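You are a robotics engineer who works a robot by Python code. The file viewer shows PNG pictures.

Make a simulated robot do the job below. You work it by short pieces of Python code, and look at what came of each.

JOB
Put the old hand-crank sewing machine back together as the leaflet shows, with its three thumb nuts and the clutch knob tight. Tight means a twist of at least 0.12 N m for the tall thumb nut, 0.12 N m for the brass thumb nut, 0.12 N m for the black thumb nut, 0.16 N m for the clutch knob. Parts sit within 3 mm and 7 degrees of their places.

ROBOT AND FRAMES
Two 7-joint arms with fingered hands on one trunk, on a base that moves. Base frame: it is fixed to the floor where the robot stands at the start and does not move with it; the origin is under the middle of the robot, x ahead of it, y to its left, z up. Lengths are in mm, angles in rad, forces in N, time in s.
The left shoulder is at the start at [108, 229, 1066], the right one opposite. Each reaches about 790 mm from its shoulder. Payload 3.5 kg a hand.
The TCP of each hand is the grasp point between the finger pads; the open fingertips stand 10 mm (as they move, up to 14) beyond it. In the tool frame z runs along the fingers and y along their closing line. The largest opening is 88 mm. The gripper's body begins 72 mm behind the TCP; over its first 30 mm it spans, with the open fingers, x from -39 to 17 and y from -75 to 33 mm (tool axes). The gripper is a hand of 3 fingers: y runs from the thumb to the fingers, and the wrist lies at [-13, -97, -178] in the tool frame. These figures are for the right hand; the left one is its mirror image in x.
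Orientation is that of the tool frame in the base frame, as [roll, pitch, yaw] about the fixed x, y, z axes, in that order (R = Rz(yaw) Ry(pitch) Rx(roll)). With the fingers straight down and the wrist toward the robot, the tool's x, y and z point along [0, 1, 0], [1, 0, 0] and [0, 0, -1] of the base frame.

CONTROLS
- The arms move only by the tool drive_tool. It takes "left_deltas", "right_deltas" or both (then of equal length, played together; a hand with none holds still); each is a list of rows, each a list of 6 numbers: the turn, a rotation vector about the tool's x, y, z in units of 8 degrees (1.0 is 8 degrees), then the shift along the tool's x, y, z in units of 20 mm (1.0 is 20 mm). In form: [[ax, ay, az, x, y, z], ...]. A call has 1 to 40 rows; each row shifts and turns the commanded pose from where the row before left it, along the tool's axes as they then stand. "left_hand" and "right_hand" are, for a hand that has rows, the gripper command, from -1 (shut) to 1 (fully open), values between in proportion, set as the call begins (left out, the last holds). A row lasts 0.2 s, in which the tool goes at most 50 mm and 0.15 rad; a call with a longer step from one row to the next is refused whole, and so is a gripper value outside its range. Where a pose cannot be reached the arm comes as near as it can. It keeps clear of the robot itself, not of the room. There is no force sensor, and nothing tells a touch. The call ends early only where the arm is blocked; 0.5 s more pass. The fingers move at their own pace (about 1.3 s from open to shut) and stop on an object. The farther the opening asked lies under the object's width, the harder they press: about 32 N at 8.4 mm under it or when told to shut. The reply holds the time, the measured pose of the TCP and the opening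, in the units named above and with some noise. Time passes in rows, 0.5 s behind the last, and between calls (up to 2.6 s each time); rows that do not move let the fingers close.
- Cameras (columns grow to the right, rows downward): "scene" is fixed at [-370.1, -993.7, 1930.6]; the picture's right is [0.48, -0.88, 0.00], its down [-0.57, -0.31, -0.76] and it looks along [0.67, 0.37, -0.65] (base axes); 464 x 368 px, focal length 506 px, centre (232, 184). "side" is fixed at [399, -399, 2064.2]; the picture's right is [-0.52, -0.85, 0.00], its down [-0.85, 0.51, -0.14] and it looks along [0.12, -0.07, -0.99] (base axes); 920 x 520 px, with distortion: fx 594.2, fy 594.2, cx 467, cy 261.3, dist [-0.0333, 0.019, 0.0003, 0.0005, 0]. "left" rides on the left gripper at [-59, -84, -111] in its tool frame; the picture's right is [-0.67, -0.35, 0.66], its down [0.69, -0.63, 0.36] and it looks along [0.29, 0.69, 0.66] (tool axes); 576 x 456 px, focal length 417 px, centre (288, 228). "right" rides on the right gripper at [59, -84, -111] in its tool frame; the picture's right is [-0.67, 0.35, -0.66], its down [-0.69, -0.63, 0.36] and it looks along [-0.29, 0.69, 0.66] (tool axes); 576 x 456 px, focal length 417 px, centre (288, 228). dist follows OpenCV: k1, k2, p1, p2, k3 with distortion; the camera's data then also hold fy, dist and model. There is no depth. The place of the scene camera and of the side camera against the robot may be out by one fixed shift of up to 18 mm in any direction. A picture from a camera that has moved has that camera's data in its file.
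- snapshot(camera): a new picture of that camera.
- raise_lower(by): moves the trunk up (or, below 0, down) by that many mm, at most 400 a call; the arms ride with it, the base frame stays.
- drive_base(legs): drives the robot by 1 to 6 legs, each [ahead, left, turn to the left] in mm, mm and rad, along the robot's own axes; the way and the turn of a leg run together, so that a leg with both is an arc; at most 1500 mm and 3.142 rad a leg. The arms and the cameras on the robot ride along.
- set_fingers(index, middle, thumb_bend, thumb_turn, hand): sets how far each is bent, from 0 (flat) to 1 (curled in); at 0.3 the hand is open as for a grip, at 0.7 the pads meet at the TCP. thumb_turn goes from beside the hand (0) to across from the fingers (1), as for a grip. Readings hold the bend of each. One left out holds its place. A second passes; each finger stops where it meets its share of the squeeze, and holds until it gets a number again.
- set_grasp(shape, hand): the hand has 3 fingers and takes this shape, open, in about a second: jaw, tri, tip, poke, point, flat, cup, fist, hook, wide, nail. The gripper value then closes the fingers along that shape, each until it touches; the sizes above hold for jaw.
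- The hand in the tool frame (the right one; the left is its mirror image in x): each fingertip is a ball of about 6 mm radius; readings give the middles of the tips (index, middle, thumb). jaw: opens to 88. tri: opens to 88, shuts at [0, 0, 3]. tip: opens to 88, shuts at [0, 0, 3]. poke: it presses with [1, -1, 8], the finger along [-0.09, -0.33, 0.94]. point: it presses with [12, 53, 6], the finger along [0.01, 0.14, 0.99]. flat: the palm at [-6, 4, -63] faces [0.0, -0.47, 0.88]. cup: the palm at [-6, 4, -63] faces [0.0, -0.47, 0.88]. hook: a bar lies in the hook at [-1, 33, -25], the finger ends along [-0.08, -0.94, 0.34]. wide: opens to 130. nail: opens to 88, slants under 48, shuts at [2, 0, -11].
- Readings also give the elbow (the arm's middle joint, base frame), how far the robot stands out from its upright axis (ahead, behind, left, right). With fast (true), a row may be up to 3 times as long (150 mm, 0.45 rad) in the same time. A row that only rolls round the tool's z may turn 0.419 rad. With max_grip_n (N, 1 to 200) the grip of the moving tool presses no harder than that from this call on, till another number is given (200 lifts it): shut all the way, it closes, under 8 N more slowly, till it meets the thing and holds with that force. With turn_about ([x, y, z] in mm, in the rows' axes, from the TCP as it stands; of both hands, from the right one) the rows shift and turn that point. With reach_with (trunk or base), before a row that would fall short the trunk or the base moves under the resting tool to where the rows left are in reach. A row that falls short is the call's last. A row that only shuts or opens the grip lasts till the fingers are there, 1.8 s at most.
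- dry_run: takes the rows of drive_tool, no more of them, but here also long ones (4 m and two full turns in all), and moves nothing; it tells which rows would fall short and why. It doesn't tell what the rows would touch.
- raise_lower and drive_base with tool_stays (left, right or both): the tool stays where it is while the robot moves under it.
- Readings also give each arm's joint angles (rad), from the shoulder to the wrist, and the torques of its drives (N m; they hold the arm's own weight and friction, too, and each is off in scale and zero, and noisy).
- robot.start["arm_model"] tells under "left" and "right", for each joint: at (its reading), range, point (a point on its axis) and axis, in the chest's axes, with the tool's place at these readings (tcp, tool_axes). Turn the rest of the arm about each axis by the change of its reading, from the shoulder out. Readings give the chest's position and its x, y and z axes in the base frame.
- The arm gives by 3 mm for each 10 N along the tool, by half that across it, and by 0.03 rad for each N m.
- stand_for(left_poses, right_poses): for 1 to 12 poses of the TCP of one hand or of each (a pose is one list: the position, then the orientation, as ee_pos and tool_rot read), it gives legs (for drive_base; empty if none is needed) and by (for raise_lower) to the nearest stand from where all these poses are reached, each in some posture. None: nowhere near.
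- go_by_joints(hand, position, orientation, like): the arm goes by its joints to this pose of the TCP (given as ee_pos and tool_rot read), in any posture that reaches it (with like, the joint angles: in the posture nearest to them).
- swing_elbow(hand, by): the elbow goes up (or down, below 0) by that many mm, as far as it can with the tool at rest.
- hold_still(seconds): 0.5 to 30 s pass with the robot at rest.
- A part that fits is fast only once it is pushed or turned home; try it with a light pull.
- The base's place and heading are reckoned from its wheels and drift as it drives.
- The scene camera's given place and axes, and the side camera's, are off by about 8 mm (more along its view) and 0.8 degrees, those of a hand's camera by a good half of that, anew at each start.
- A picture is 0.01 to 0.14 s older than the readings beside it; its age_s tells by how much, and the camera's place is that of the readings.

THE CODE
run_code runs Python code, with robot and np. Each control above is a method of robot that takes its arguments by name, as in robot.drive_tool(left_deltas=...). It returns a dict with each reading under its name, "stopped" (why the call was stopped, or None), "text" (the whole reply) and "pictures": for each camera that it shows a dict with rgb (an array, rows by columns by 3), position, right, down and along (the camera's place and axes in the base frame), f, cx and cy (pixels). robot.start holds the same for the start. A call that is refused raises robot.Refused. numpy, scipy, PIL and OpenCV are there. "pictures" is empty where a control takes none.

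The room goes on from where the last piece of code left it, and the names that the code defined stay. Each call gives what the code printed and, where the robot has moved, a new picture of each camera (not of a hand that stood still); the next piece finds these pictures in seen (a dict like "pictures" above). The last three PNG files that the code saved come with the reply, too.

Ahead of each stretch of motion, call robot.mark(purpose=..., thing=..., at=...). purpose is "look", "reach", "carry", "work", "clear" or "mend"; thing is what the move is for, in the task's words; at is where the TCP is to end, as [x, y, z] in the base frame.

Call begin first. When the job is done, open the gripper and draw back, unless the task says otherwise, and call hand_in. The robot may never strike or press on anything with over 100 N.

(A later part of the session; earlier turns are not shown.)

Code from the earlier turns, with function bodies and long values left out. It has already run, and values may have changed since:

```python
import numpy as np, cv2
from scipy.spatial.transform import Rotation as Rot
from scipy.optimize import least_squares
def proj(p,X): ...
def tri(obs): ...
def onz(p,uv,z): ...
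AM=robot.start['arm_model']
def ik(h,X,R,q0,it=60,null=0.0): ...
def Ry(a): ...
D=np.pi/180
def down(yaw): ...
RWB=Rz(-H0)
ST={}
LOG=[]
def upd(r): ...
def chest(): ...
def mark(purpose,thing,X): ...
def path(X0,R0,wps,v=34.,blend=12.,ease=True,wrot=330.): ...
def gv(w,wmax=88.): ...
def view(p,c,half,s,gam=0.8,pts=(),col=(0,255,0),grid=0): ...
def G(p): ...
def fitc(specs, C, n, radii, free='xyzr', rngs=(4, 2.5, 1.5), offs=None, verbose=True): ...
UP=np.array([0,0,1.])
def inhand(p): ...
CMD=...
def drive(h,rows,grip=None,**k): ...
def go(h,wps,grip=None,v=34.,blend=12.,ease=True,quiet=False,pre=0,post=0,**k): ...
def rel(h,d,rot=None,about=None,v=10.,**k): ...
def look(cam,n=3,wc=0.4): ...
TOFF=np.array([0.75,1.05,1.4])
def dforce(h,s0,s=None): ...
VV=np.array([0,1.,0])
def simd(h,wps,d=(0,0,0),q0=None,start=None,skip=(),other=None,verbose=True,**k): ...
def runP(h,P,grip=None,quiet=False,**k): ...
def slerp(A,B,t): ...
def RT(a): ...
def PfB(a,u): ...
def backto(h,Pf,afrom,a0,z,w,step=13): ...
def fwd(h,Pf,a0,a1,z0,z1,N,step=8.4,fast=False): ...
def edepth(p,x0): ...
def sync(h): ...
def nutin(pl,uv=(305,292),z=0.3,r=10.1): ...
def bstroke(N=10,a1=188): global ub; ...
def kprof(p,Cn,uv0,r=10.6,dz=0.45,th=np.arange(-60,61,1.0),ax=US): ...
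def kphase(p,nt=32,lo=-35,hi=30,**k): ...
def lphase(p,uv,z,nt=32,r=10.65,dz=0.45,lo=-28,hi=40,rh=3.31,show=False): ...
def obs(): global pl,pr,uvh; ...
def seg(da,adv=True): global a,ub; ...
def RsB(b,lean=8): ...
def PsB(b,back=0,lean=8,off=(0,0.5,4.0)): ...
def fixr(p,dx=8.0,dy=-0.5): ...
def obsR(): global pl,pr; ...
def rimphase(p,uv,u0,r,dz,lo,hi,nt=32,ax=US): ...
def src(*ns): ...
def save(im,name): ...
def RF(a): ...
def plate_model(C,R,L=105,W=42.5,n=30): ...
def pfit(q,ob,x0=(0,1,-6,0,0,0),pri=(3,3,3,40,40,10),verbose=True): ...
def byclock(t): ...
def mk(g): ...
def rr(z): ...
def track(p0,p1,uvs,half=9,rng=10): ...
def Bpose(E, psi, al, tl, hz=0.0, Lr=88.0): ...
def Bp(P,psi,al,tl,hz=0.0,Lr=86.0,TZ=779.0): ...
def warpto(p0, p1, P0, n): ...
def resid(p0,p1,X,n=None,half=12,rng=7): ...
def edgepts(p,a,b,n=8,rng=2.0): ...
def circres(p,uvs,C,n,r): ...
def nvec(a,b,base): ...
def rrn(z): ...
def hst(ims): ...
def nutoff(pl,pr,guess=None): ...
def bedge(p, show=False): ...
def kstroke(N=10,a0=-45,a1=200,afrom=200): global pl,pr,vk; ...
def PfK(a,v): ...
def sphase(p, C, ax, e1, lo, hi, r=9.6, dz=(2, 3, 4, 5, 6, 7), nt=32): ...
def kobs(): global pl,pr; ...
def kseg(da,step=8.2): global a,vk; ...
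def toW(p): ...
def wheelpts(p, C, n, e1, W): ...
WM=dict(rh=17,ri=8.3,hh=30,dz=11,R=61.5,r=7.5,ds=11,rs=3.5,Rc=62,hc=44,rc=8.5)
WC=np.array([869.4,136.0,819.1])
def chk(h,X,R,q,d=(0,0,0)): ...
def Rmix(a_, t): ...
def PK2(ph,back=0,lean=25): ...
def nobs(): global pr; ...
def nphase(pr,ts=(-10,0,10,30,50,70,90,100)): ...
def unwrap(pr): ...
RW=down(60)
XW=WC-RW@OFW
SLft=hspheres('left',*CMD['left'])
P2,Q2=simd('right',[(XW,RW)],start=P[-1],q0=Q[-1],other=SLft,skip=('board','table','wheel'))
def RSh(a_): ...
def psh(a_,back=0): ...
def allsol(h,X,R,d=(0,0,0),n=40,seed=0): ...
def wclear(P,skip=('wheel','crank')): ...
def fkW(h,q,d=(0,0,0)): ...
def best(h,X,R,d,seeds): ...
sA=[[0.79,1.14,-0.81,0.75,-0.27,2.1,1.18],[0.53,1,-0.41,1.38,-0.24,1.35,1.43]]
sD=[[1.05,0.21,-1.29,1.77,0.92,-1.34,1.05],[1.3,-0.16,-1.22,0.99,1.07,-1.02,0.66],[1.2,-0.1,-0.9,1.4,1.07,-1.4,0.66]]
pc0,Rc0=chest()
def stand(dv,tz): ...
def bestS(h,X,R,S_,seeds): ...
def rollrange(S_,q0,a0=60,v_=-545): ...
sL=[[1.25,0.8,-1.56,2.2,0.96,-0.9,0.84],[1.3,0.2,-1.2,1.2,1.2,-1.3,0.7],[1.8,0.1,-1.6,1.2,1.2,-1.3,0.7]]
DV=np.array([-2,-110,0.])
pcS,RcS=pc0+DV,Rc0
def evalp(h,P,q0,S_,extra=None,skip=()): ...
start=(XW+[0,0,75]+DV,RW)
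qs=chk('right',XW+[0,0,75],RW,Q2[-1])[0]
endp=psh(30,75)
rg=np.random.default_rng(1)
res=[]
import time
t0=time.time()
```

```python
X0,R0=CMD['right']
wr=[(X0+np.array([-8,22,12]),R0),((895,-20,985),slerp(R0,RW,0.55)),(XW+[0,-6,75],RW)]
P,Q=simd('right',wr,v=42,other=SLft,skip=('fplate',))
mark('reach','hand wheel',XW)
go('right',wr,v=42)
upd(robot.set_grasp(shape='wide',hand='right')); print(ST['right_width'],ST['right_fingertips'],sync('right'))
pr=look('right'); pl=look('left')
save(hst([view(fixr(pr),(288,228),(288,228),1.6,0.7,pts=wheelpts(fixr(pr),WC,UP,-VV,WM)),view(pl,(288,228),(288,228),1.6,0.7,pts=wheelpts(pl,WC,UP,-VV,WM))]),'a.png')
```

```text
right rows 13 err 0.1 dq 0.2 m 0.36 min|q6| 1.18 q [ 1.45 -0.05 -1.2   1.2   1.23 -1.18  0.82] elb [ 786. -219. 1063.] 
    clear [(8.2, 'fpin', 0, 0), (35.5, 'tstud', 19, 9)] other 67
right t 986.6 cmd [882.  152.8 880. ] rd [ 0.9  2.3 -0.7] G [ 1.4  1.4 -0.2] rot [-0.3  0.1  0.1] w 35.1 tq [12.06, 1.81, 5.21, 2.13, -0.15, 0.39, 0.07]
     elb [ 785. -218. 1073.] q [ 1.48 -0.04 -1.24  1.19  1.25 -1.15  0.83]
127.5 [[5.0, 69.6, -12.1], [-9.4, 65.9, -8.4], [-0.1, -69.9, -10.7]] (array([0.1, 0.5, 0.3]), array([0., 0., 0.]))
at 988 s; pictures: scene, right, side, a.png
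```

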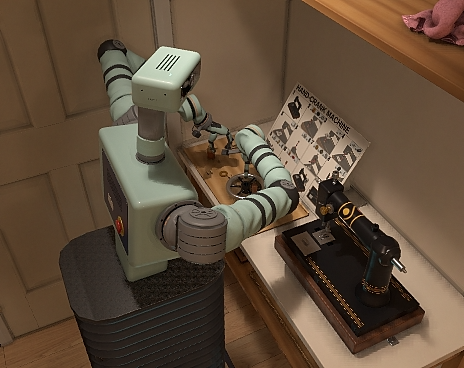

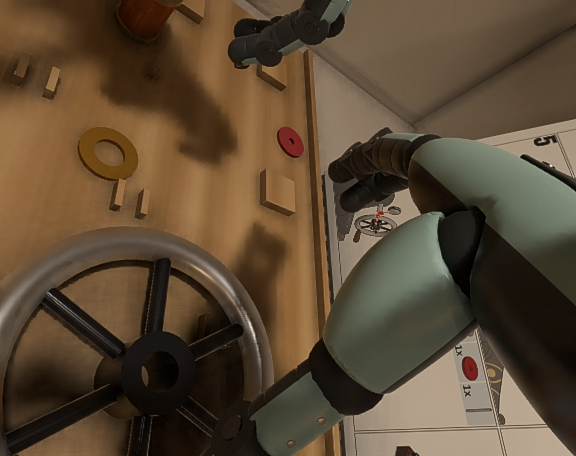

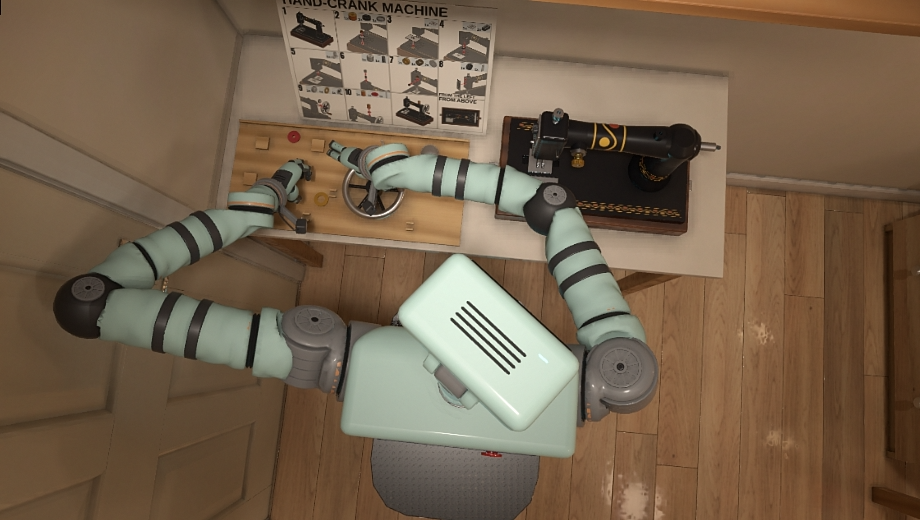

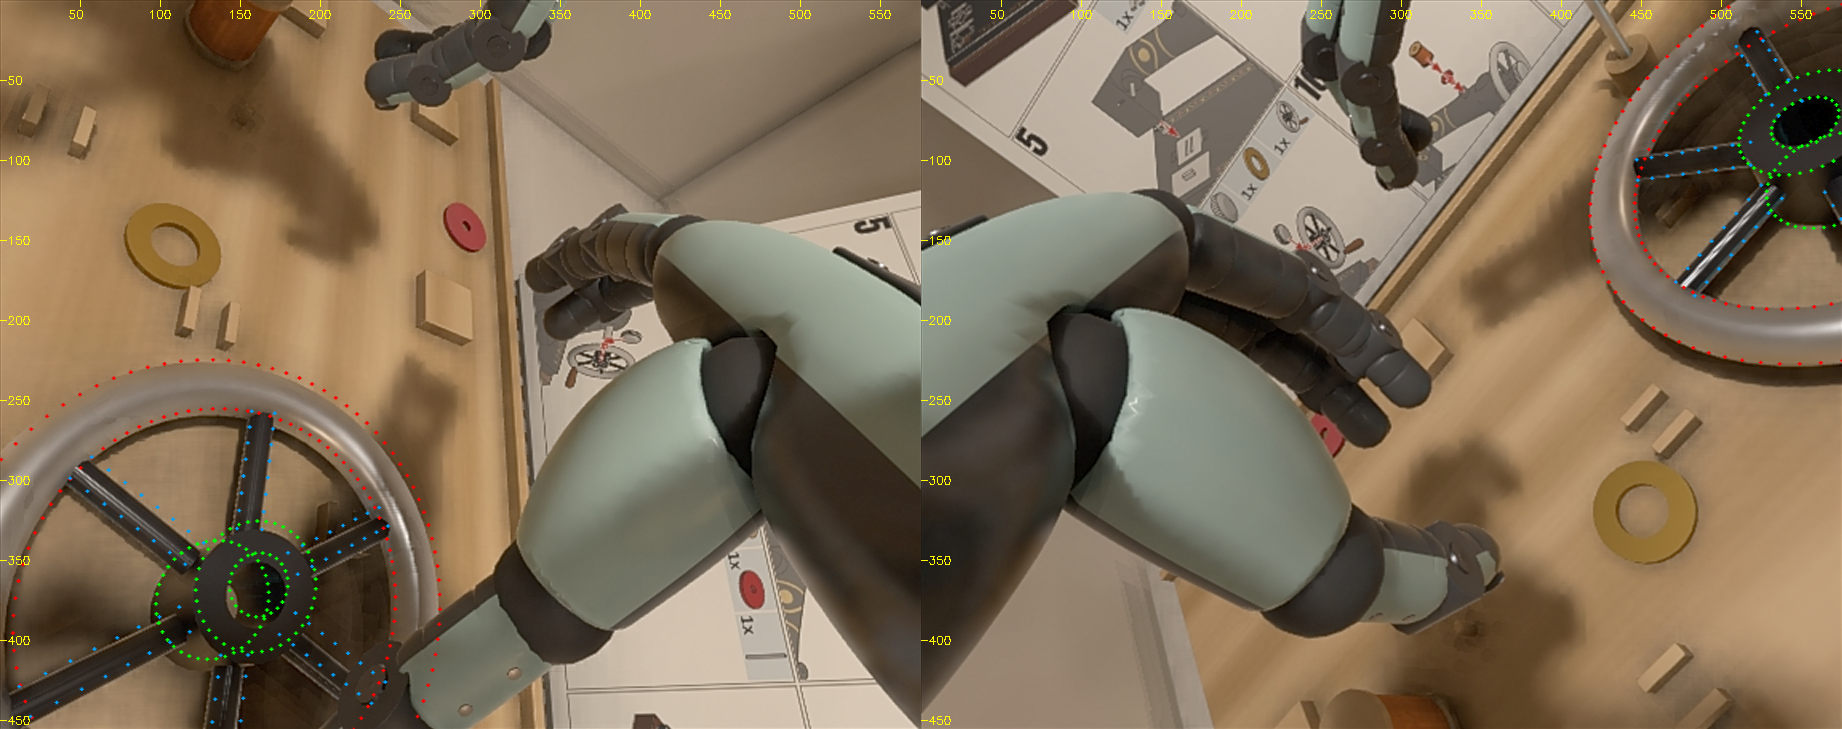

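```python
p=fixr(pr)
f=fitc([(p,0,{}),(p,1,{})],onz(p,(158,373),819.1),UP,[17,8.3],free='xy',rngs=(4,2.5,1.2)); 
f2=fitc([(p,0,{}),(p,1,{})],f['C'],UP,[17,8.3],free='xyz',rngs=(2,1.2)); 
fl=fitc([(pl,0,{}),(pl,1,{})],onz(pl,(552,77),819.1),UP,[17,8.3],free='xy',rngs=(3,2,1.2))
for q_,uv in ((p,(109,153)),(pl,(453,319))):
    print(fitc([(q_,0,{}),(q_,1,{})],onz(q_,uv,792.2),UP,[16.2,8.4],free='xyr',rngs=(3,2,1.2),verbose=False))
print(tri([(p,proj(p,f['C']).ravel()),(pl,proj(pl,fl['C']).ravel())]))
Cw=f['C']; dG=G(pr)[0]-CMD['right'][0]; print('G-cmd',dG)
save(view(p,(150,350),(150,106),4,0.6,pts=wheelpts(p,Cw,UP,-VV,WM)),'a.png')
```

```text
792.2 ],
       [831.67, 244.85, 792.2 ],
       [832.31, 244.12, 792.2 ],
       [833.04, 243.48, 792.2 ],
       [833.85, 242.94, 792.2 ],
       [834.72, 242.51, 792.2 ],
       [835.64, 242.2 , 792.2 ],
       [836.59, 242.01, 792.2 ],
       [837.56, 241.95, 792.2 ],
       [838.53, 242.01, 792.2 ],
       [839.48, 242.2 , 792.2 ],
       [840.4 , 242.51, 792.2 ],
       [841.27, 242.94, 792.2 ],
       [842.08, 243.48, 792.2 ],
       [842.81, 244.12, 792.2 ],
       [843.45, 244.85, 792.2 ],
       [843.99, 245.66, 792.2 ],
       [844.42, 246.53, 792.2 ],
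       [844.73, 247.45, 792.2 ],
       [844.92, 248.4 , 792.2 ],
       [844.98, 249.37, 792.2 ],
       [844.92, 250.34, 792.2 ],
       [844.73, 251.29, 792.2 ],
       [844.42, 252.21, 792.2 ],
       [843.99, 253.08, 792.2 ],
       [843.45, 253.89, 792.2 ],
       [842.81, 254.62, 792.2 ],
       [842.08, 255.26, 792.2 ],
       [841.27, 255.8 , 792.2 ],
       [840.4 , 256.23, 792.2 ],
       [839.48, 256.54, 792.2 ],
       [838.53, 256.73, 792.2 ]])]}
{'C': array([838.29, 250.81, 792.2 ]), 'n': array([0., 0., 1.]), 'r': array([16.21,  7.76]), 'o': array([0., 0.]), 'E': [array([[429.01, 341.93],
       [431.05, 343.81],
       [433.24, 345.51],
       [435.5 , 347.15],
       [438.09, 348.25],
       [440.5 , 349.72],
       [443.26, 350.39],
       [445.91, 351.54],
       [448.78, 351.77],
       [451.63, 352.65],
       [454.57, 352.44],
       [457.46, 351.87],
       [460.41, 351.56],
       [463.27, 350.73],
       [466.01, 349.54],
       [468.77, 348.33],
       [471.22, 346.57],
       [473.72, 344.88],
       [475.92, 342.79],
       [478.  , 340.57],
       [479.95, 338.21],
       [481.37, 335.5 ],
       [482.75, 332.78],
       [483.68, 329.88],
       [484.56, 326.98],
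       [485.34, 324.02],
       [485.32, 320.97],
       [485.44, 317.94],
       [484.94, 314.96],
       [484.33, 312.02],
       [483.41, 309.19],
       [482.3 , 306.45],
       [480.93, 303.84],
       [479.39, 301.35],
       [477.66, 299.01],
       [475.71, 296.86],
       [471.19, 293.33],
       [468.53, 292.27],
       [466.12, 290.9 ],
       [463.61, 289.71],
       [461.2 , 288.03],
       [458.29, 288.3 ],
       [455.61, 287.59],
       [452.86, 287.5 ],
       [450.12, 287.47],
       [447.36, 287.5 ],
       [444.65, 287.99],
       [441.96, 288.58],
       [439.39, 289.56],
       [436.9 , 290.71],
       [434.44, 291.96],
       [432.37, 293.78],
       [430.15, 295.38],
       [428.22, 297.31],
       [426.41, 299.37],
       [424.71, 301.52],
       [423.39, 303.92],
       [422.16, 306.37],
       [421.34, 308.98],
       [420.42, 311.56],
       [419.61, 314.2 ],
       [419.56, 316.97],
       [419.51, 319.71],
       [419.63, 322.45],
       [420.05, 325.16],
       [420.6 , 327.86],
       [421.7 , 330.4 ],
       [422.59, 333.  ],
       [423.94, 335.41],
       [425.4 , 337.75],
       [427.08, 339.94]]), array([[440.07, 330.23],
       [441.02, 331.21],
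       [442.06, 332.12],
       [443.18, 332.94],
       [444.38, 333.67],
       [445.55, 334.56],
       [446.94, 334.91],
       [448.33, 335.32],
       [449.76, 335.58],
       [451.22, 335.58],
       [452.67, 335.47],
       [454.01, 334.73],
       [455.37, 334.36],
       [456.71, 333.91],
       [457.99, 333.32],
       [459.19, 332.59],
       [460.31, 331.74],
       [461.36, 330.82],
       [462.35, 329.85],
       [463.29, 328.82],
       [464.2 , 327.75],
       [464.87, 326.51],
       [465.39, 325.22],
       [465.99, 323.96],
       [466.5 , 322.64],
       [466.66, 321.24],
       [466.57, 319.83],
       [466.56, 318.46],
       [466.57, 317.07],
       [466.49, 315.68],
       [466.21, 314.3 ],
       [465.78, 312.97],
       [465.41, 311.58],
       [464.85, 310.26],
       [464.1 , 309.03],
       [463.3 , 307.82],
       [462.18, 306.9 ],
       [461.18, 305.85],
       [459.99, 305.02],
       [458.48, 304.81],
       [457.22, 304.24],
       [455.92, 303.76],
       [454.53, 303.61],
       [453.17, 303.56],
       [451.83, 303.47],
       [450.48, 303.48],
       [449.15, 303.58],
       [447.83, 303.83],
       [446.56, 304.23],
       [445.29, 304.65],
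       [444.11, 305.25],
       [442.98, 305.95],
       [441.9 , 306.71],
       [440.9 , 307.58],
       [440.02, 308.55],
       [439.23, 309.6 ],
       [438.44, 310.64],
       [437.7 , 311.72],
       [437.13, 312.9 ],
       [436.7 , 314.14],
       [436.47, 315.43],
       [436.29, 316.71],
       [436.05, 317.98],
       [435.95, 319.28],
       [435.97, 320.59],
       [436.07, 321.9 ],
       [436.3 , 323.2 ],
       [436.63, 324.5 ],
       [437.09, 325.75],
       [437.63, 326.99],
       [438.34, 328.14],
       [439.19, 329.19]])], 'rings': [array([[838.29, 267.02, 792.2 ],
       [836.18, 266.88, 792.2 ],
       [834.1 , 266.47, 792.2 ],
       [832.09, 265.78, 792.2 ],
       [830.19, 264.85, 792.2 ],
       [828.42, 263.67, 792.2 ],
       [826.83, 262.27, 792.2 ],
       [825.43, 260.68, 792.2 ],
       [824.25, 258.91, 792.2 ],
       [823.32, 257.01, 792.2 ],
       [822.63, 255.  , 792.2 ],
       [822.22, 252.93, 792.2 ],
       [822.08, 250.81, 792.2 ],
       [822.22, 248.69, 792.2 ],
       [822.63, 246.61, 792.2 ],
       [823.32, 244.61, 792.2 ],
       [824.25, 242.71, 792.2 ],
       [825.43, 240.94, 792.2 ],
       [826.83, 239.35, 792.2 ],
       [828.42, 237.95, 792.2 ],
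       [830.19, 236.77, 792.2 ],
       [832.09, 235.83, 792.2 ],
       [834.1 , 235.15, 792.2 ],
       [836.18, 234.74, 792.2 ],
       [838.29, 234.6 , 792.2 ],
       [840.41, 234.74, 792.2 ],
       [842.49, 235.15, 792.2 ],
       [844.49, 235.83, 792.2 ],
       [846.4 , 236.77, 792.2 ],
       [848.16, 237.95, 792.2 ],
       [849.75, 239.35, 792.2 ],
       [851.15, 240.94, 792.2 ],
       [852.33, 242.71, 792.2 ],
       [853.27, 244.61, 792.2 ],
       [853.95, 246.61, 792.2 ],
       [854.36, 248.69, 792.2 ],
       [854.5 , 250.81, 792.2 ],
       [854.36, 252.93, 792.2 ],
       [853.95, 255.  , 792.2 ],
       [853.27, 257.01, 792.2 ],
       [852.33, 258.91, 792.2 ],
       [851.15, 260.68, 792.2 ],
       [849.75, 262.27, 792.2 ],
       [848.16, 263.67, 792.2 ],
       [846.4 , 264.85, 792.2 ],
       [844.49, 265.78, 792.2 ],
       [842.49, 266.47, 792.2 ],
       [840.41, 266.88, 792.2 ]]), array([[838.29, 258.57, 792.2 ],
       [837.28, 258.51, 792.2 ],
       [836.28, 258.31, 792.2 ],
       [835.32, 257.98, 792.2 ],
       [834.41, 257.53, 792.2 ],
       [833.56, 256.97, 792.2 ],
       [832.8 , 256.3 , 792.2 ],
       [832.13, 255.54, 792.2 ],
       [831.57, 254.69, 792.2 ],
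       [831.12, 253.78, 792.2 ],
       [830.79, 252.82, 792.2 ],
       [830.59, 251.82, 792.2 ],
       [830.53, 250.81, 792.2 ],
       [830.59, 249.8 , 792.2 ],
       [830.79, 248.8 , 792.2 ],
       [831.12, 247.84, 792.2 ],
       [831.57, 246.93, 792.2 ],
       [832.13, 246.08, 792.2 ],
       [832.8 , 245.32, 792.2 ],
       [833.56, 244.65, 792.2 ],
       [834.41, 244.08, 792.2 ],
       [835.32, 243.64, 792.2 ],
       [836.28, 243.31, 792.2 ],
       [837.28, 243.11, 792.2 ],
       [838.29, 243.04, 792.2 ],
       [839.3 , 243.11, 792.2 ],
       [840.3 , 243.31, 792.2 ],
       [841.26, 243.64, 792.2 ],
       [842.17, 244.08, 792.2 ],
       [843.02, 244.65, 792.2 ],
       [843.78, 245.32, 792.2 ],
       [844.45, 246.08, 792.2 ],
       [845.02, 246.93, 792.2 ],
       [845.46, 247.84, 792.2 ],
       [845.79, 248.8 , 792.2 ],
       [845.99, 249.8 , 792.2 ],
       [846.06, 250.81, 792.2 ],
       [845.99, 251.82, 792.2 ],
       [845.79, 252.82, 792.2 ],
       [845.46, 253.78, 792.2 ],
       [845.02, 254.69, 792.2 ],
       [844.45, 255.54, 792.2 ],
       [843.78, 256.3 , 792.2 ],
       [843.02, 256.97, 792.2 ],
       [842.17, 257.53, 792.2 ],
       [841.26, 257.98, 792.2 ],
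       [840.3 , 258.31, 792.2 ],
       [839.3 , 258.51, 792.2 ]])]}
(array([870.83, 133.85, 816.2 ]), array([0.44, 0.44]))
G-cmd [ 0.72  0.55 -0.56]
at 988 s; pictures: a.png
```

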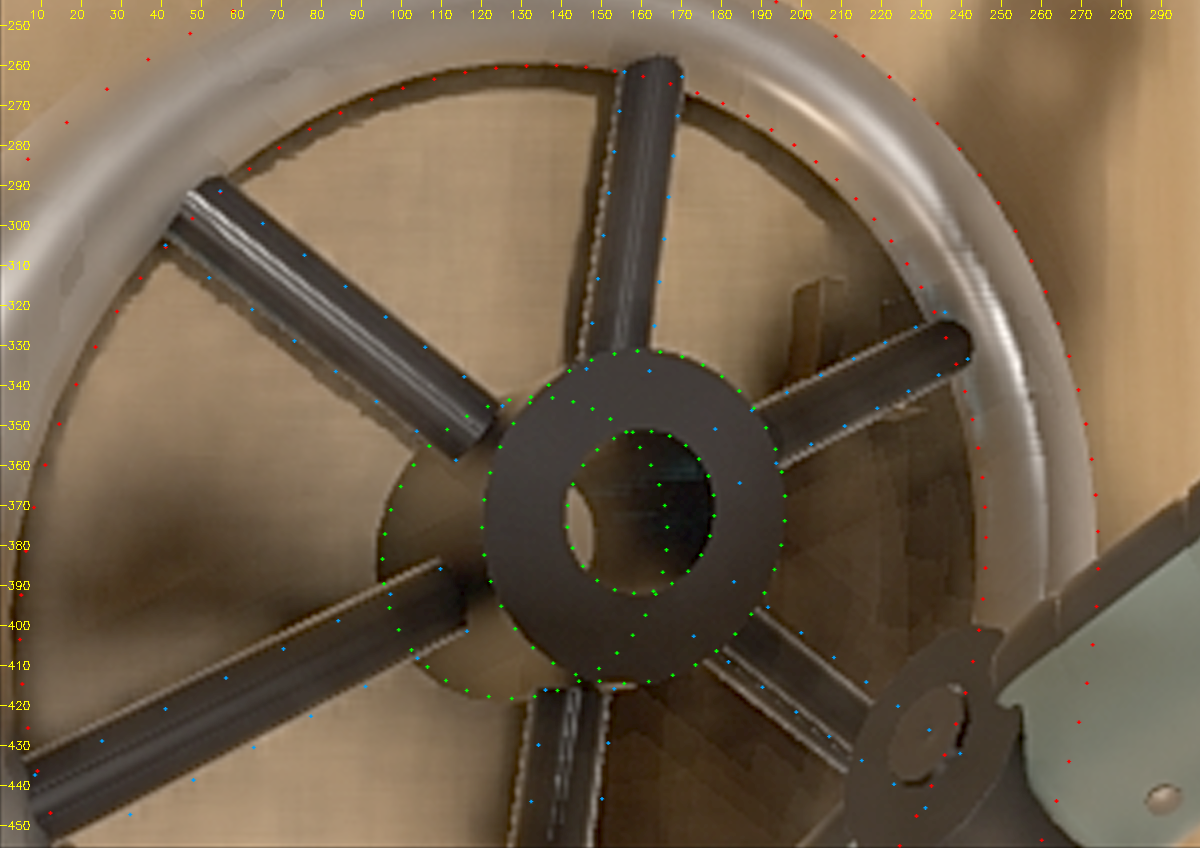

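```python
print(Cw,f2['C'],fl['C'])
OFW=np.array([-1.3,-25,0.]); RW=down(60.5)
XW=Cw-RW@OFW-dG*[1,1,0]; XW[2]=805.8; print(XW)
go('right',[(XW+[0,0,32],RW),(XW,RW)],grip=gv(102,130),v=11,blend=8)
print(ST['right_width'],ST['right_fingertips'])
pr=look('right'); pl=look('left'); q=inhand(fixr(pr)); tp=np.array(ST['right_fingertips'])+np.array(TOFF)*[-1,1,1]
save(hst([view(fixr(pr),(288,228),(288,228),1.9,0.6,pts=wheelpts(fixr(pr),Cw,UP,-VV,WM)[:1]),view(pl,(476,125),(100,114),3.8,0.6)]),'a.png')
```

```text
[869.07 133.26 819.1 ] [868.55 133.13 820.23] [869.35 135.38 819.1 ]
[879.53 155.11 805.8 ]
right t 989.8 cmd [879.5 155.1 805.8] rd [-0.1 -0.1 -1. ] G [ 1.  -0.7 -1. ] rot [-0.1  0.1  0. ] w 101.1 tq [12.51, 1.09, 5.38, 1.02, -0.01, 0.21, 0.06]
     elb [ 782. -208. 1064.] q [ 1.49 -0.09 -1.5   1.05  1.23 -0.85  0.81]
101.1 [[4.8, 56.0, -1.6], [-9.2, 57.6, -0.3], [-0.1, -56.5, -1.4]]
at 990 s; pictures: scene, right, side, a.png
```

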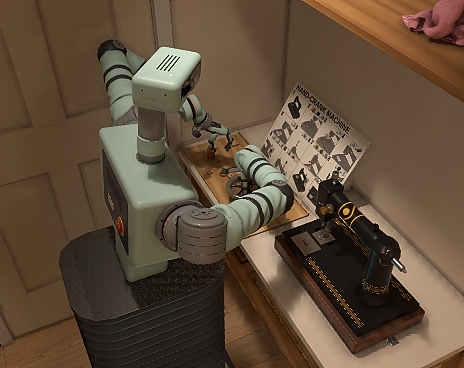

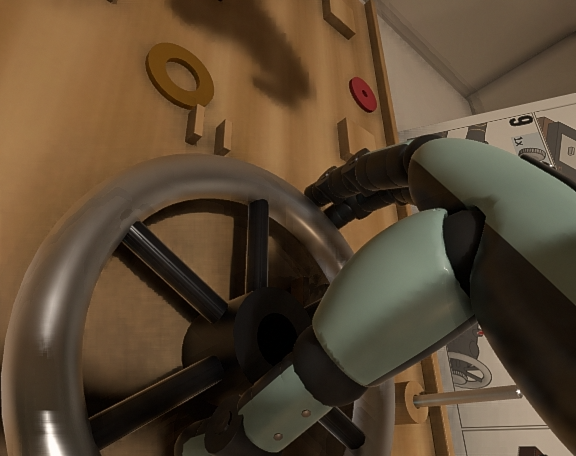

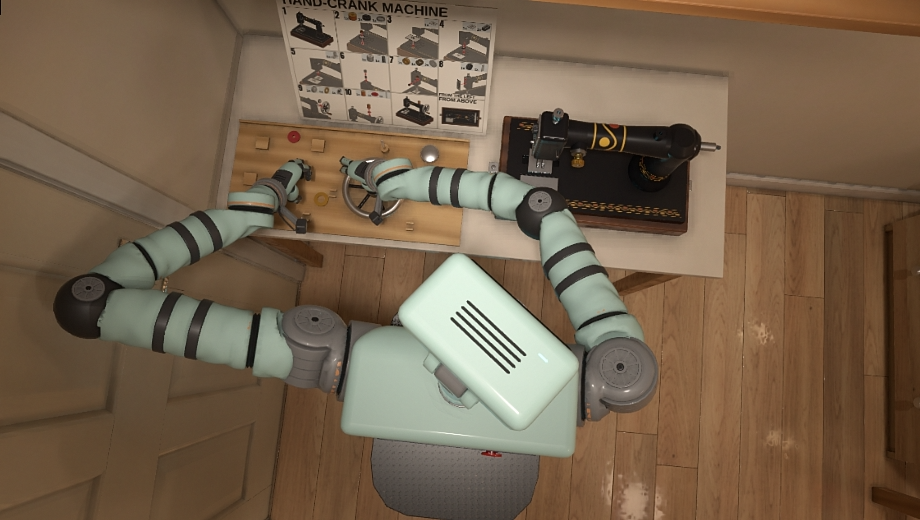

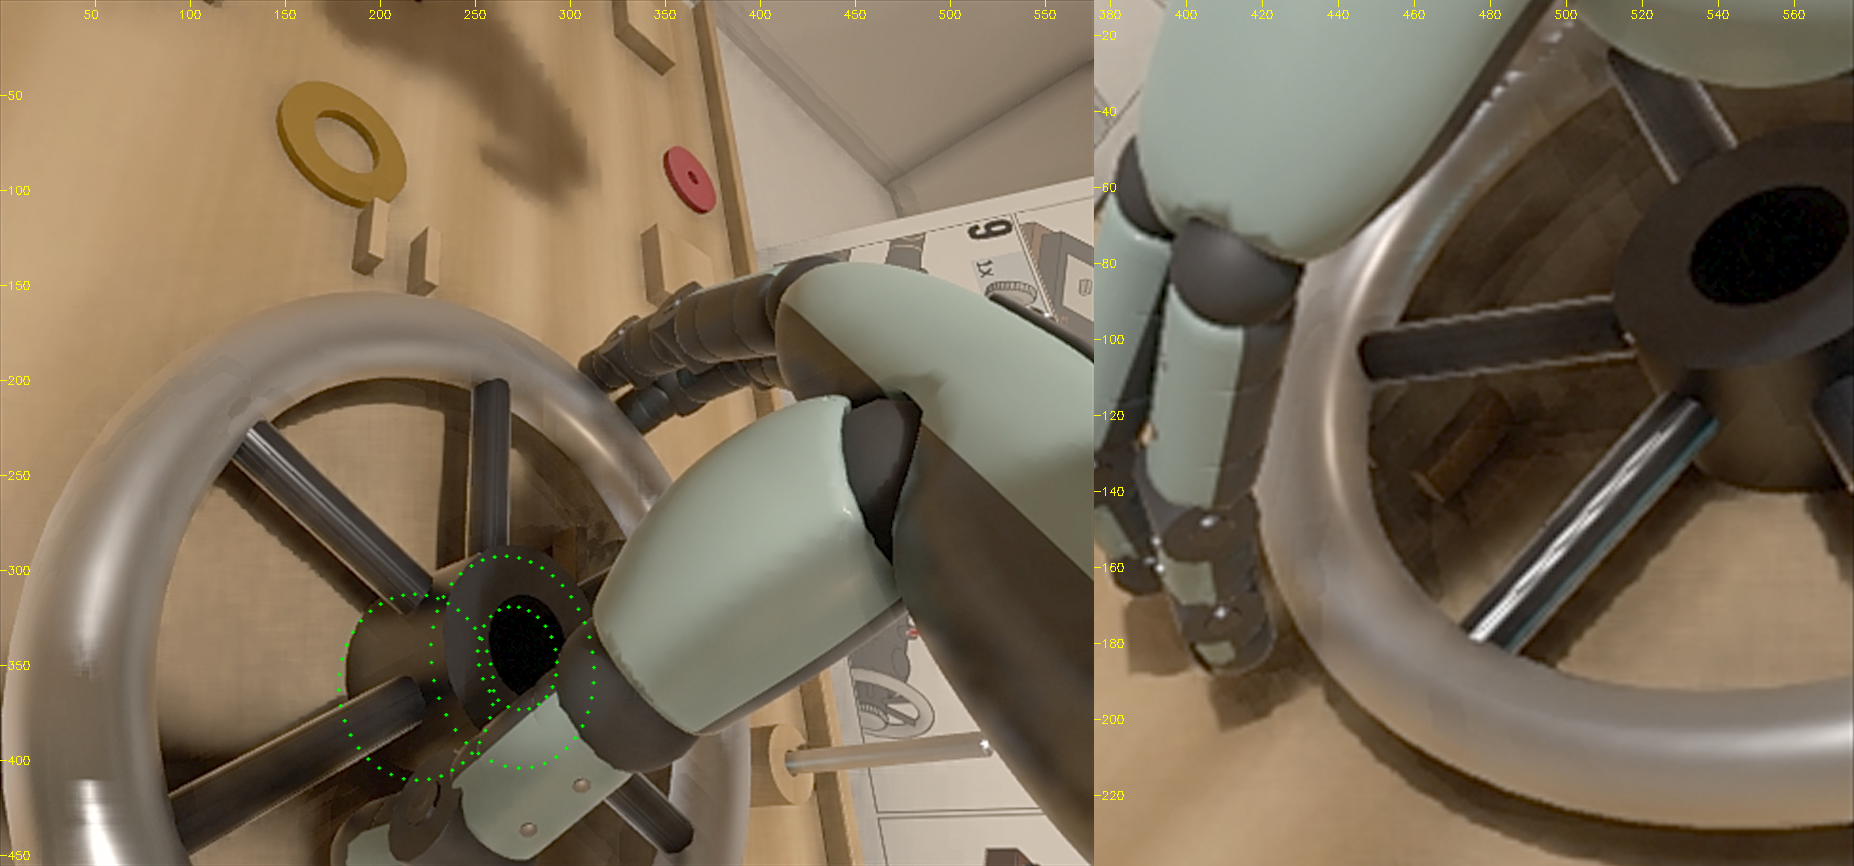

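```python
def curvefit(pics,model,x0,free,rngs=(4,2.5,1.5),thr=0.6,masks=None,prior=None,blur=0.7,fs=0.35):
    # model(x,k) -> list of polylines (N,3) for picture k ; edges sought along the image normals
    x=np.array(x0,float); free=list(free)
    gs=[cv2.GaussianBlur(np.sqrt(p['rgb'].astype(np.float32)/255)*255,(0,0),blur) for p in pics]
    for rng in rngs:
        ob=[]
        for k,p in enumerate(pics):
            s=np.arange(-rng,rng+.01,0.2); U_=[];N_=[]
            for L in model(x,k):
                u=proj(p,L); t=np.gradient(u,axis=0); t/=np.linalg.norm(t,axis=1)[:,None]+1e-9; U_.append(u); N_.append(np.c_[-t[:,1],t[:,0]])
            u=np.concatenate(U_); nn=np.concatenate(N_); P_=(u[:,None]+s[None,:,None]*nn[:,None]).astype(np.float32)
            a_=cv2.remap(gs[k],P_[...,0]+0.6*nn[:,None,0].astype(np.float32),P_[...,1]+0.6*nn[:,None,1].astype(np.float32),cv2.INTER_CUBIC)-cv2.remap(gs[k],P_[...,0]-0.6*nn[:,None,0].astype(np.float32),P_[...,1]-0.6*nn[:,None,1].astype(np.float32),cv2.INTER_CUBIC)
            gr=np.linalg.norm(a_,axis=2); j=gr.argmax(1); H,W_=p['rgb'].shape[:2]
            okk=(gr.max(1)>thr*5)&(j>0)&(j<len(s)-1)&(u[:,0]>3)&(u[:,0]<W_-4)&(u[:,1]>3)&(u[:,1]<H-4)
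            if masks is not None and masks[k] is not None: okk&=~masks[k][np.clip(u[:,1].round().astype(int),0,H-1),np.clip(u[:,0].round().astype(int),0,W_-1)]
            ob.append((okk,u+s[j][:,None]*nn,nn))
        def res(z):
            y=x.copy(); y[free]=z; r=[(((proj(p,np.concatenate(model(y,k)))-ob[k][1])*ob[k][2]).sum(1))[ob[k][0]] for k,p in enumerate(pics)]
            if prior is not None: r.append((z-np.array(x0,float)[free])/np.array(prior,float)[free]*0.3)
            return np.concatenate(r)
        f=least_squares(res,x[free],loss='cauchy',f_scale=fs,diff_step=None,x_scale=1.0); x[free]=f.x
    return x,(int(sum(o[0].sum() for o in ob)),round(float(np.median(np.abs(f.fun))),2)),[o[1][o[0]] for o in ob]
def wframe(x,n0,e0):
    Q=Rot.from_rotvec(np.array(x[3:6])*D).as_matrix(); return np.array(x[:3]),Q@n0,Q@e0
def wcurves(p,C,n,e1,W=WM,parts='thrsb'):
    e2=np.cross(n,e1); out=[]; th=np.arange(0,360,4)*D; rad=np.cos(th)[:,None]*e1+np.sin(th)[:,None]*e2
    if 't' in parts: out.append(C+W['rh']*rad[::2])
    if 'h' in parts: out.append(C+W['ri']*rad[::3])
    if 'r' in parts:
        tg=np.cross(n,rad); c=C-n*W['dz']+W['R']*rad; w=np.cross(tg,p['position']-c); w/=np.linalg.norm(w,axis=1)[:,None]; out+=[c+W['r']*w,c-W['r']*w]
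    if 's' in parts:
        for k in range(6):
            d=np.cos(k*60*D)*e1+np.sin(k*60*D)*e2; c=C-n*W['ds']+np.linspace(W['rh']+4,W['R']-W['r']-3,8)[:,None]*d
            w=np.cross(d,p['position']-c); w/=np.linalg.norm(w,axis=1)[:,None]; out+=[c+W['rs']*w,c-W['rs']*w]
    if 'b' in parts:
        d=p['position']-C; d-=n*(d@n); d/=np.linalg.norm(d); t_=np.linspace(-75,75,24)*D
        out.append(C-n*W['hh']+W['rh']*(np.cos(t_)[:,None]*d+np.sin(t_)[:,None]*np.cross(n,d)))
    return out
HM=np.zeros((456,576),np.uint8); cv2.fillPoly(HM,[np.array([(576,160),(420,128),(300,180),(340,250),(305,320),(285,350),(225,400),(170,420),(170,456),(330,456),(340,410),(480,325),(576,456)])],1); HM=HM>0
q=inhand(fixr(pr)); n0=np.array([0,0,-1.]); e0=np.array([-0.5,-0.866,0])
def wfit(q,x0,free=range(6),rngs=(7,4,2.5,1.5),W=WM):
    x,st,E=curvefit([q],lambda x,k:wcurves(q,*wframe(x,n0,e0),W),x0,free,rngs=rngs,masks=[HM]); return x,st,E
xw,st,E=wfit(q,[-2,-23,-14,0,0,0]); print(xw.round(2),st)
def wm2(x): return dict(WM,R=x[6],r=x[7],dz=x[8],ds=x[8],hh=x[9])
xx,st,E=curvefit([q],lambda x,k:wcurves(q,*wframe(x,n0,e0),wm2(x)),np.r_[xw,61.5,7.5,11,30],range(10),rngs=(2.5,1.5),masks=[HM]); print(xx.round(2),st)
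save(view(q,(210,300),(210,156),3.6,0.6,pts=[np.concatenate(wcurves(q,*wframe(xw,n0,e0))),E[0],tp]),'a.png')
```

```text
[ -0.5  -22.82 -16.59   2.23   0.35   1.87] (161, 0.42)
[ -0.56 -22.86 -16.62   1.53   0.85   1.82  61.81   7.95  11.6   29.49] (181, 0.24)
at 990 s; pictures: a.png
```

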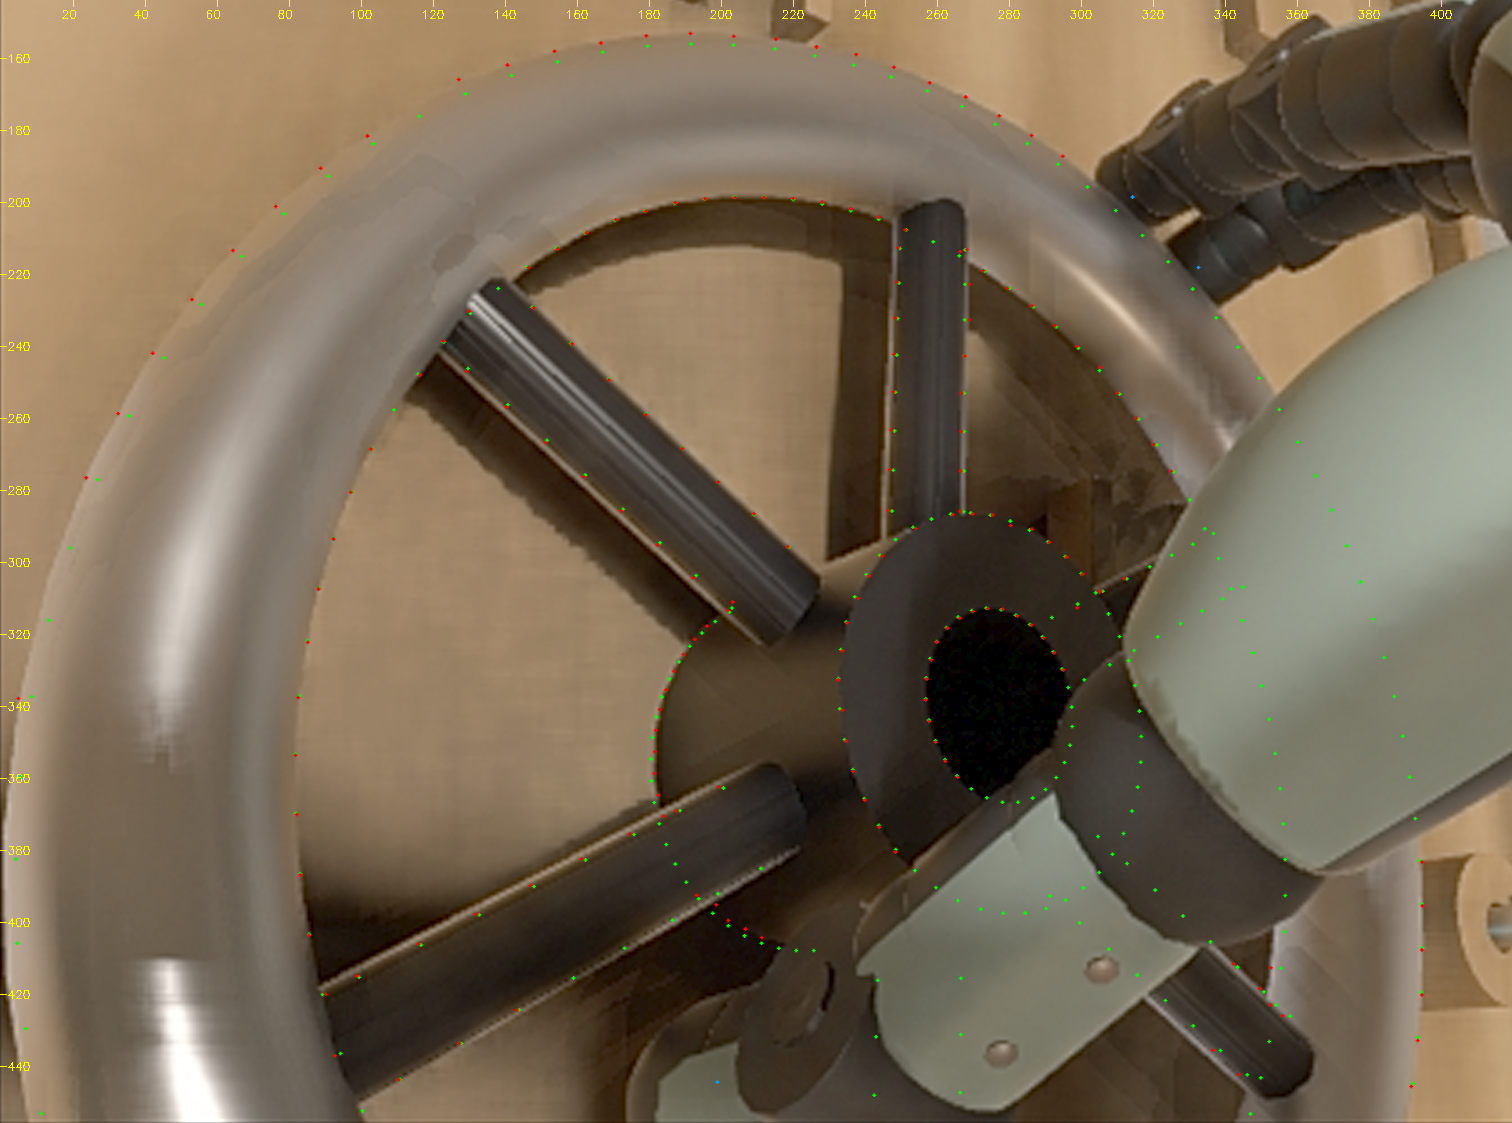

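```python
WM.update(R=62,r=8,dz=11.7,ds=11.7)
xw0,st,E=wfit(q,xw,rngs=(2.5,1.5)); print('open',xw0.round(2),st)
X,R=CMD['right']; runP('right',[(X+R@[0,1.1,-1],R),(X+R@[0,2.2,-2],R)],grip=gv(96,130),quiet=True)
drive('right',[[0]*6],grip=-1,max_grip_n=32); print(ST['right_width'],ST['right_fingertips'],sync('right')); s0=dict(ST)
pr=look('right'); pl=look('left'); q=inhand(fixr(pr)); xw,st,E=wfit(q,xw0+[0,-2,2,0,0,0]); print('shut',xw.round(2),st)
save(hst([view(q,(288,228),(288,228),1.9,0.6,pts=[np.concatenate(wcurves(q,*wframe(xw,n0,e0)))]),view(pl,(476,125),(100,114),3.8,0.6)]),'a.png')
```

```text
open [ -0.76 -22.6  -16.23   1.42   0.8    1.85] (173, 0.24)
79.2 [[4.7, 47.7, 2.8], [-8.9, 48.4, 2.8], [0.3, -44.2, 3.0]] (array([ 0.1, -0. , -0.4]), array([0., 0., 0.]))
shut [ -0.38 -23.94 -12.36   2.83   0.4    2.02] (188, 0.26)
at 992 s; pictures: scene, right, side, a.png
```

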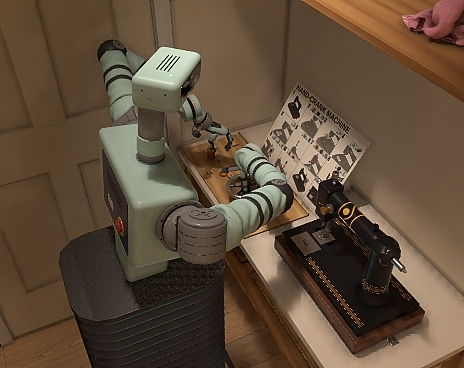

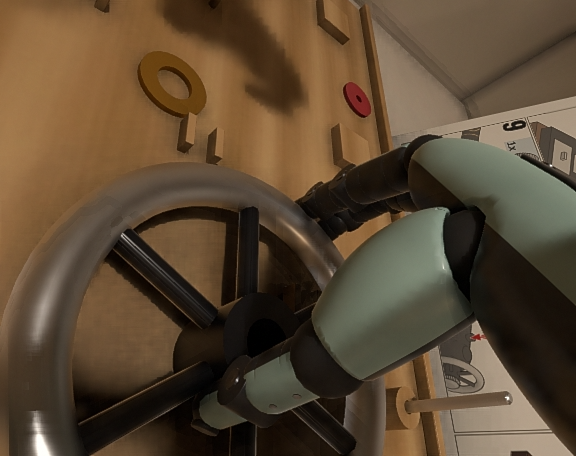

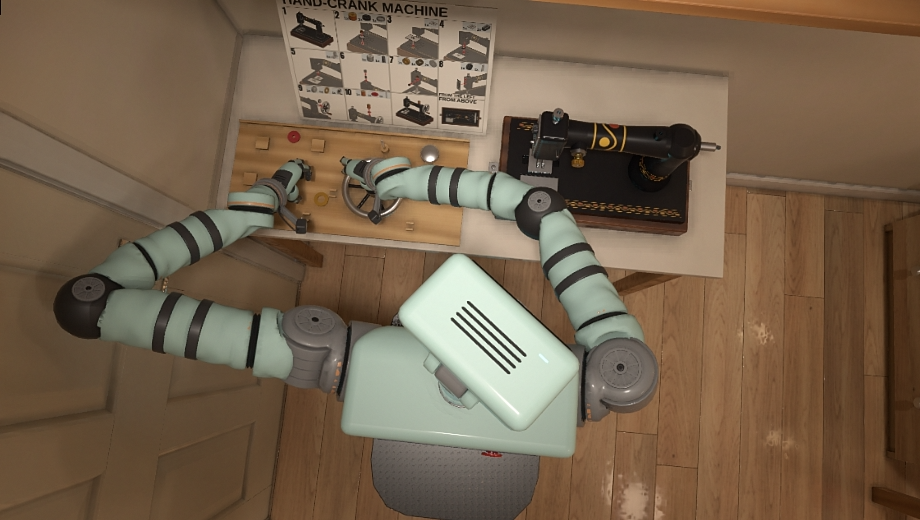

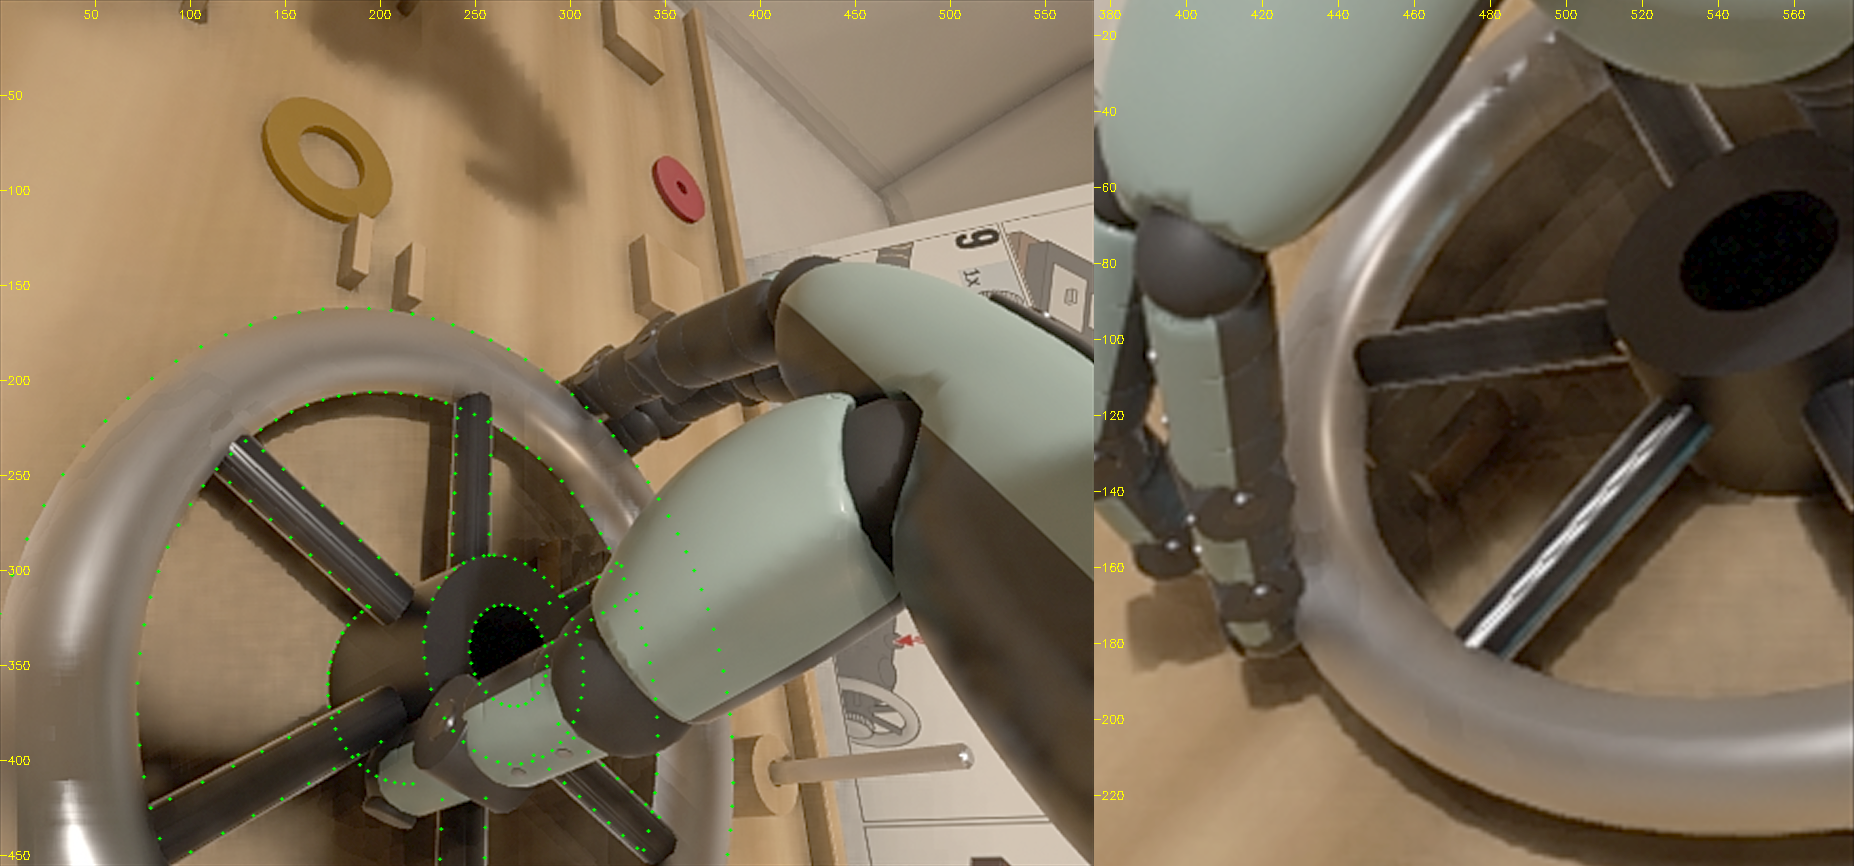

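```python
HM=np.zeros((456,576),np.uint8); cv2.fillPoly(HM,[np.array([(576,160),(420,128),(292,190),(335,245),(345,268),(308,315),(285,342),(222,366),(188,405),(195,438),(300,425),(370,402),(480,325),(576,456)])],1); HM=HM>0
mark('carry','hand wheel',psh(30)[0])
rel('right',[0,0,14],v=7)
pr=look('right'); q=inhand(fixr(pr)); xw,st,E=wfit(q,xw,rngs=(4,2.5,1.5)); print('lifted',xw.round(2),st,ST['right_width'],ST['right_fingertips'],'dF',dforce('right',s0))
save(view(q,(288,228),(288,228),1.9,0.6,pts=[np.concatenate(wcurves(q,*wframe(xw,n0,e0)))]),'a.png')
```

```text
right t 992.8 cmd [880.7 157.  821.4] rd [ 0.3  0.8 -0.3] G [ 0.2  0.  -1.4] rot [-0.  -0.1  0. ] w 13.8 tq [13.0, 1.68, 6.35, 1.15, -0.1, 0.66, 0.06]
lifted [ -0.3  -23.97 -11.35   3.04  -1.19   3.31] (80, 0.59) 13.8 [[4.7, 18.6, 3.8], [-9.8, 16.9, 3.0], [0.1, -18.2, 2.8]] dF [-1.2 -0.5 -5.3]
at 993 s; pictures: scene, right, side, a.png
```

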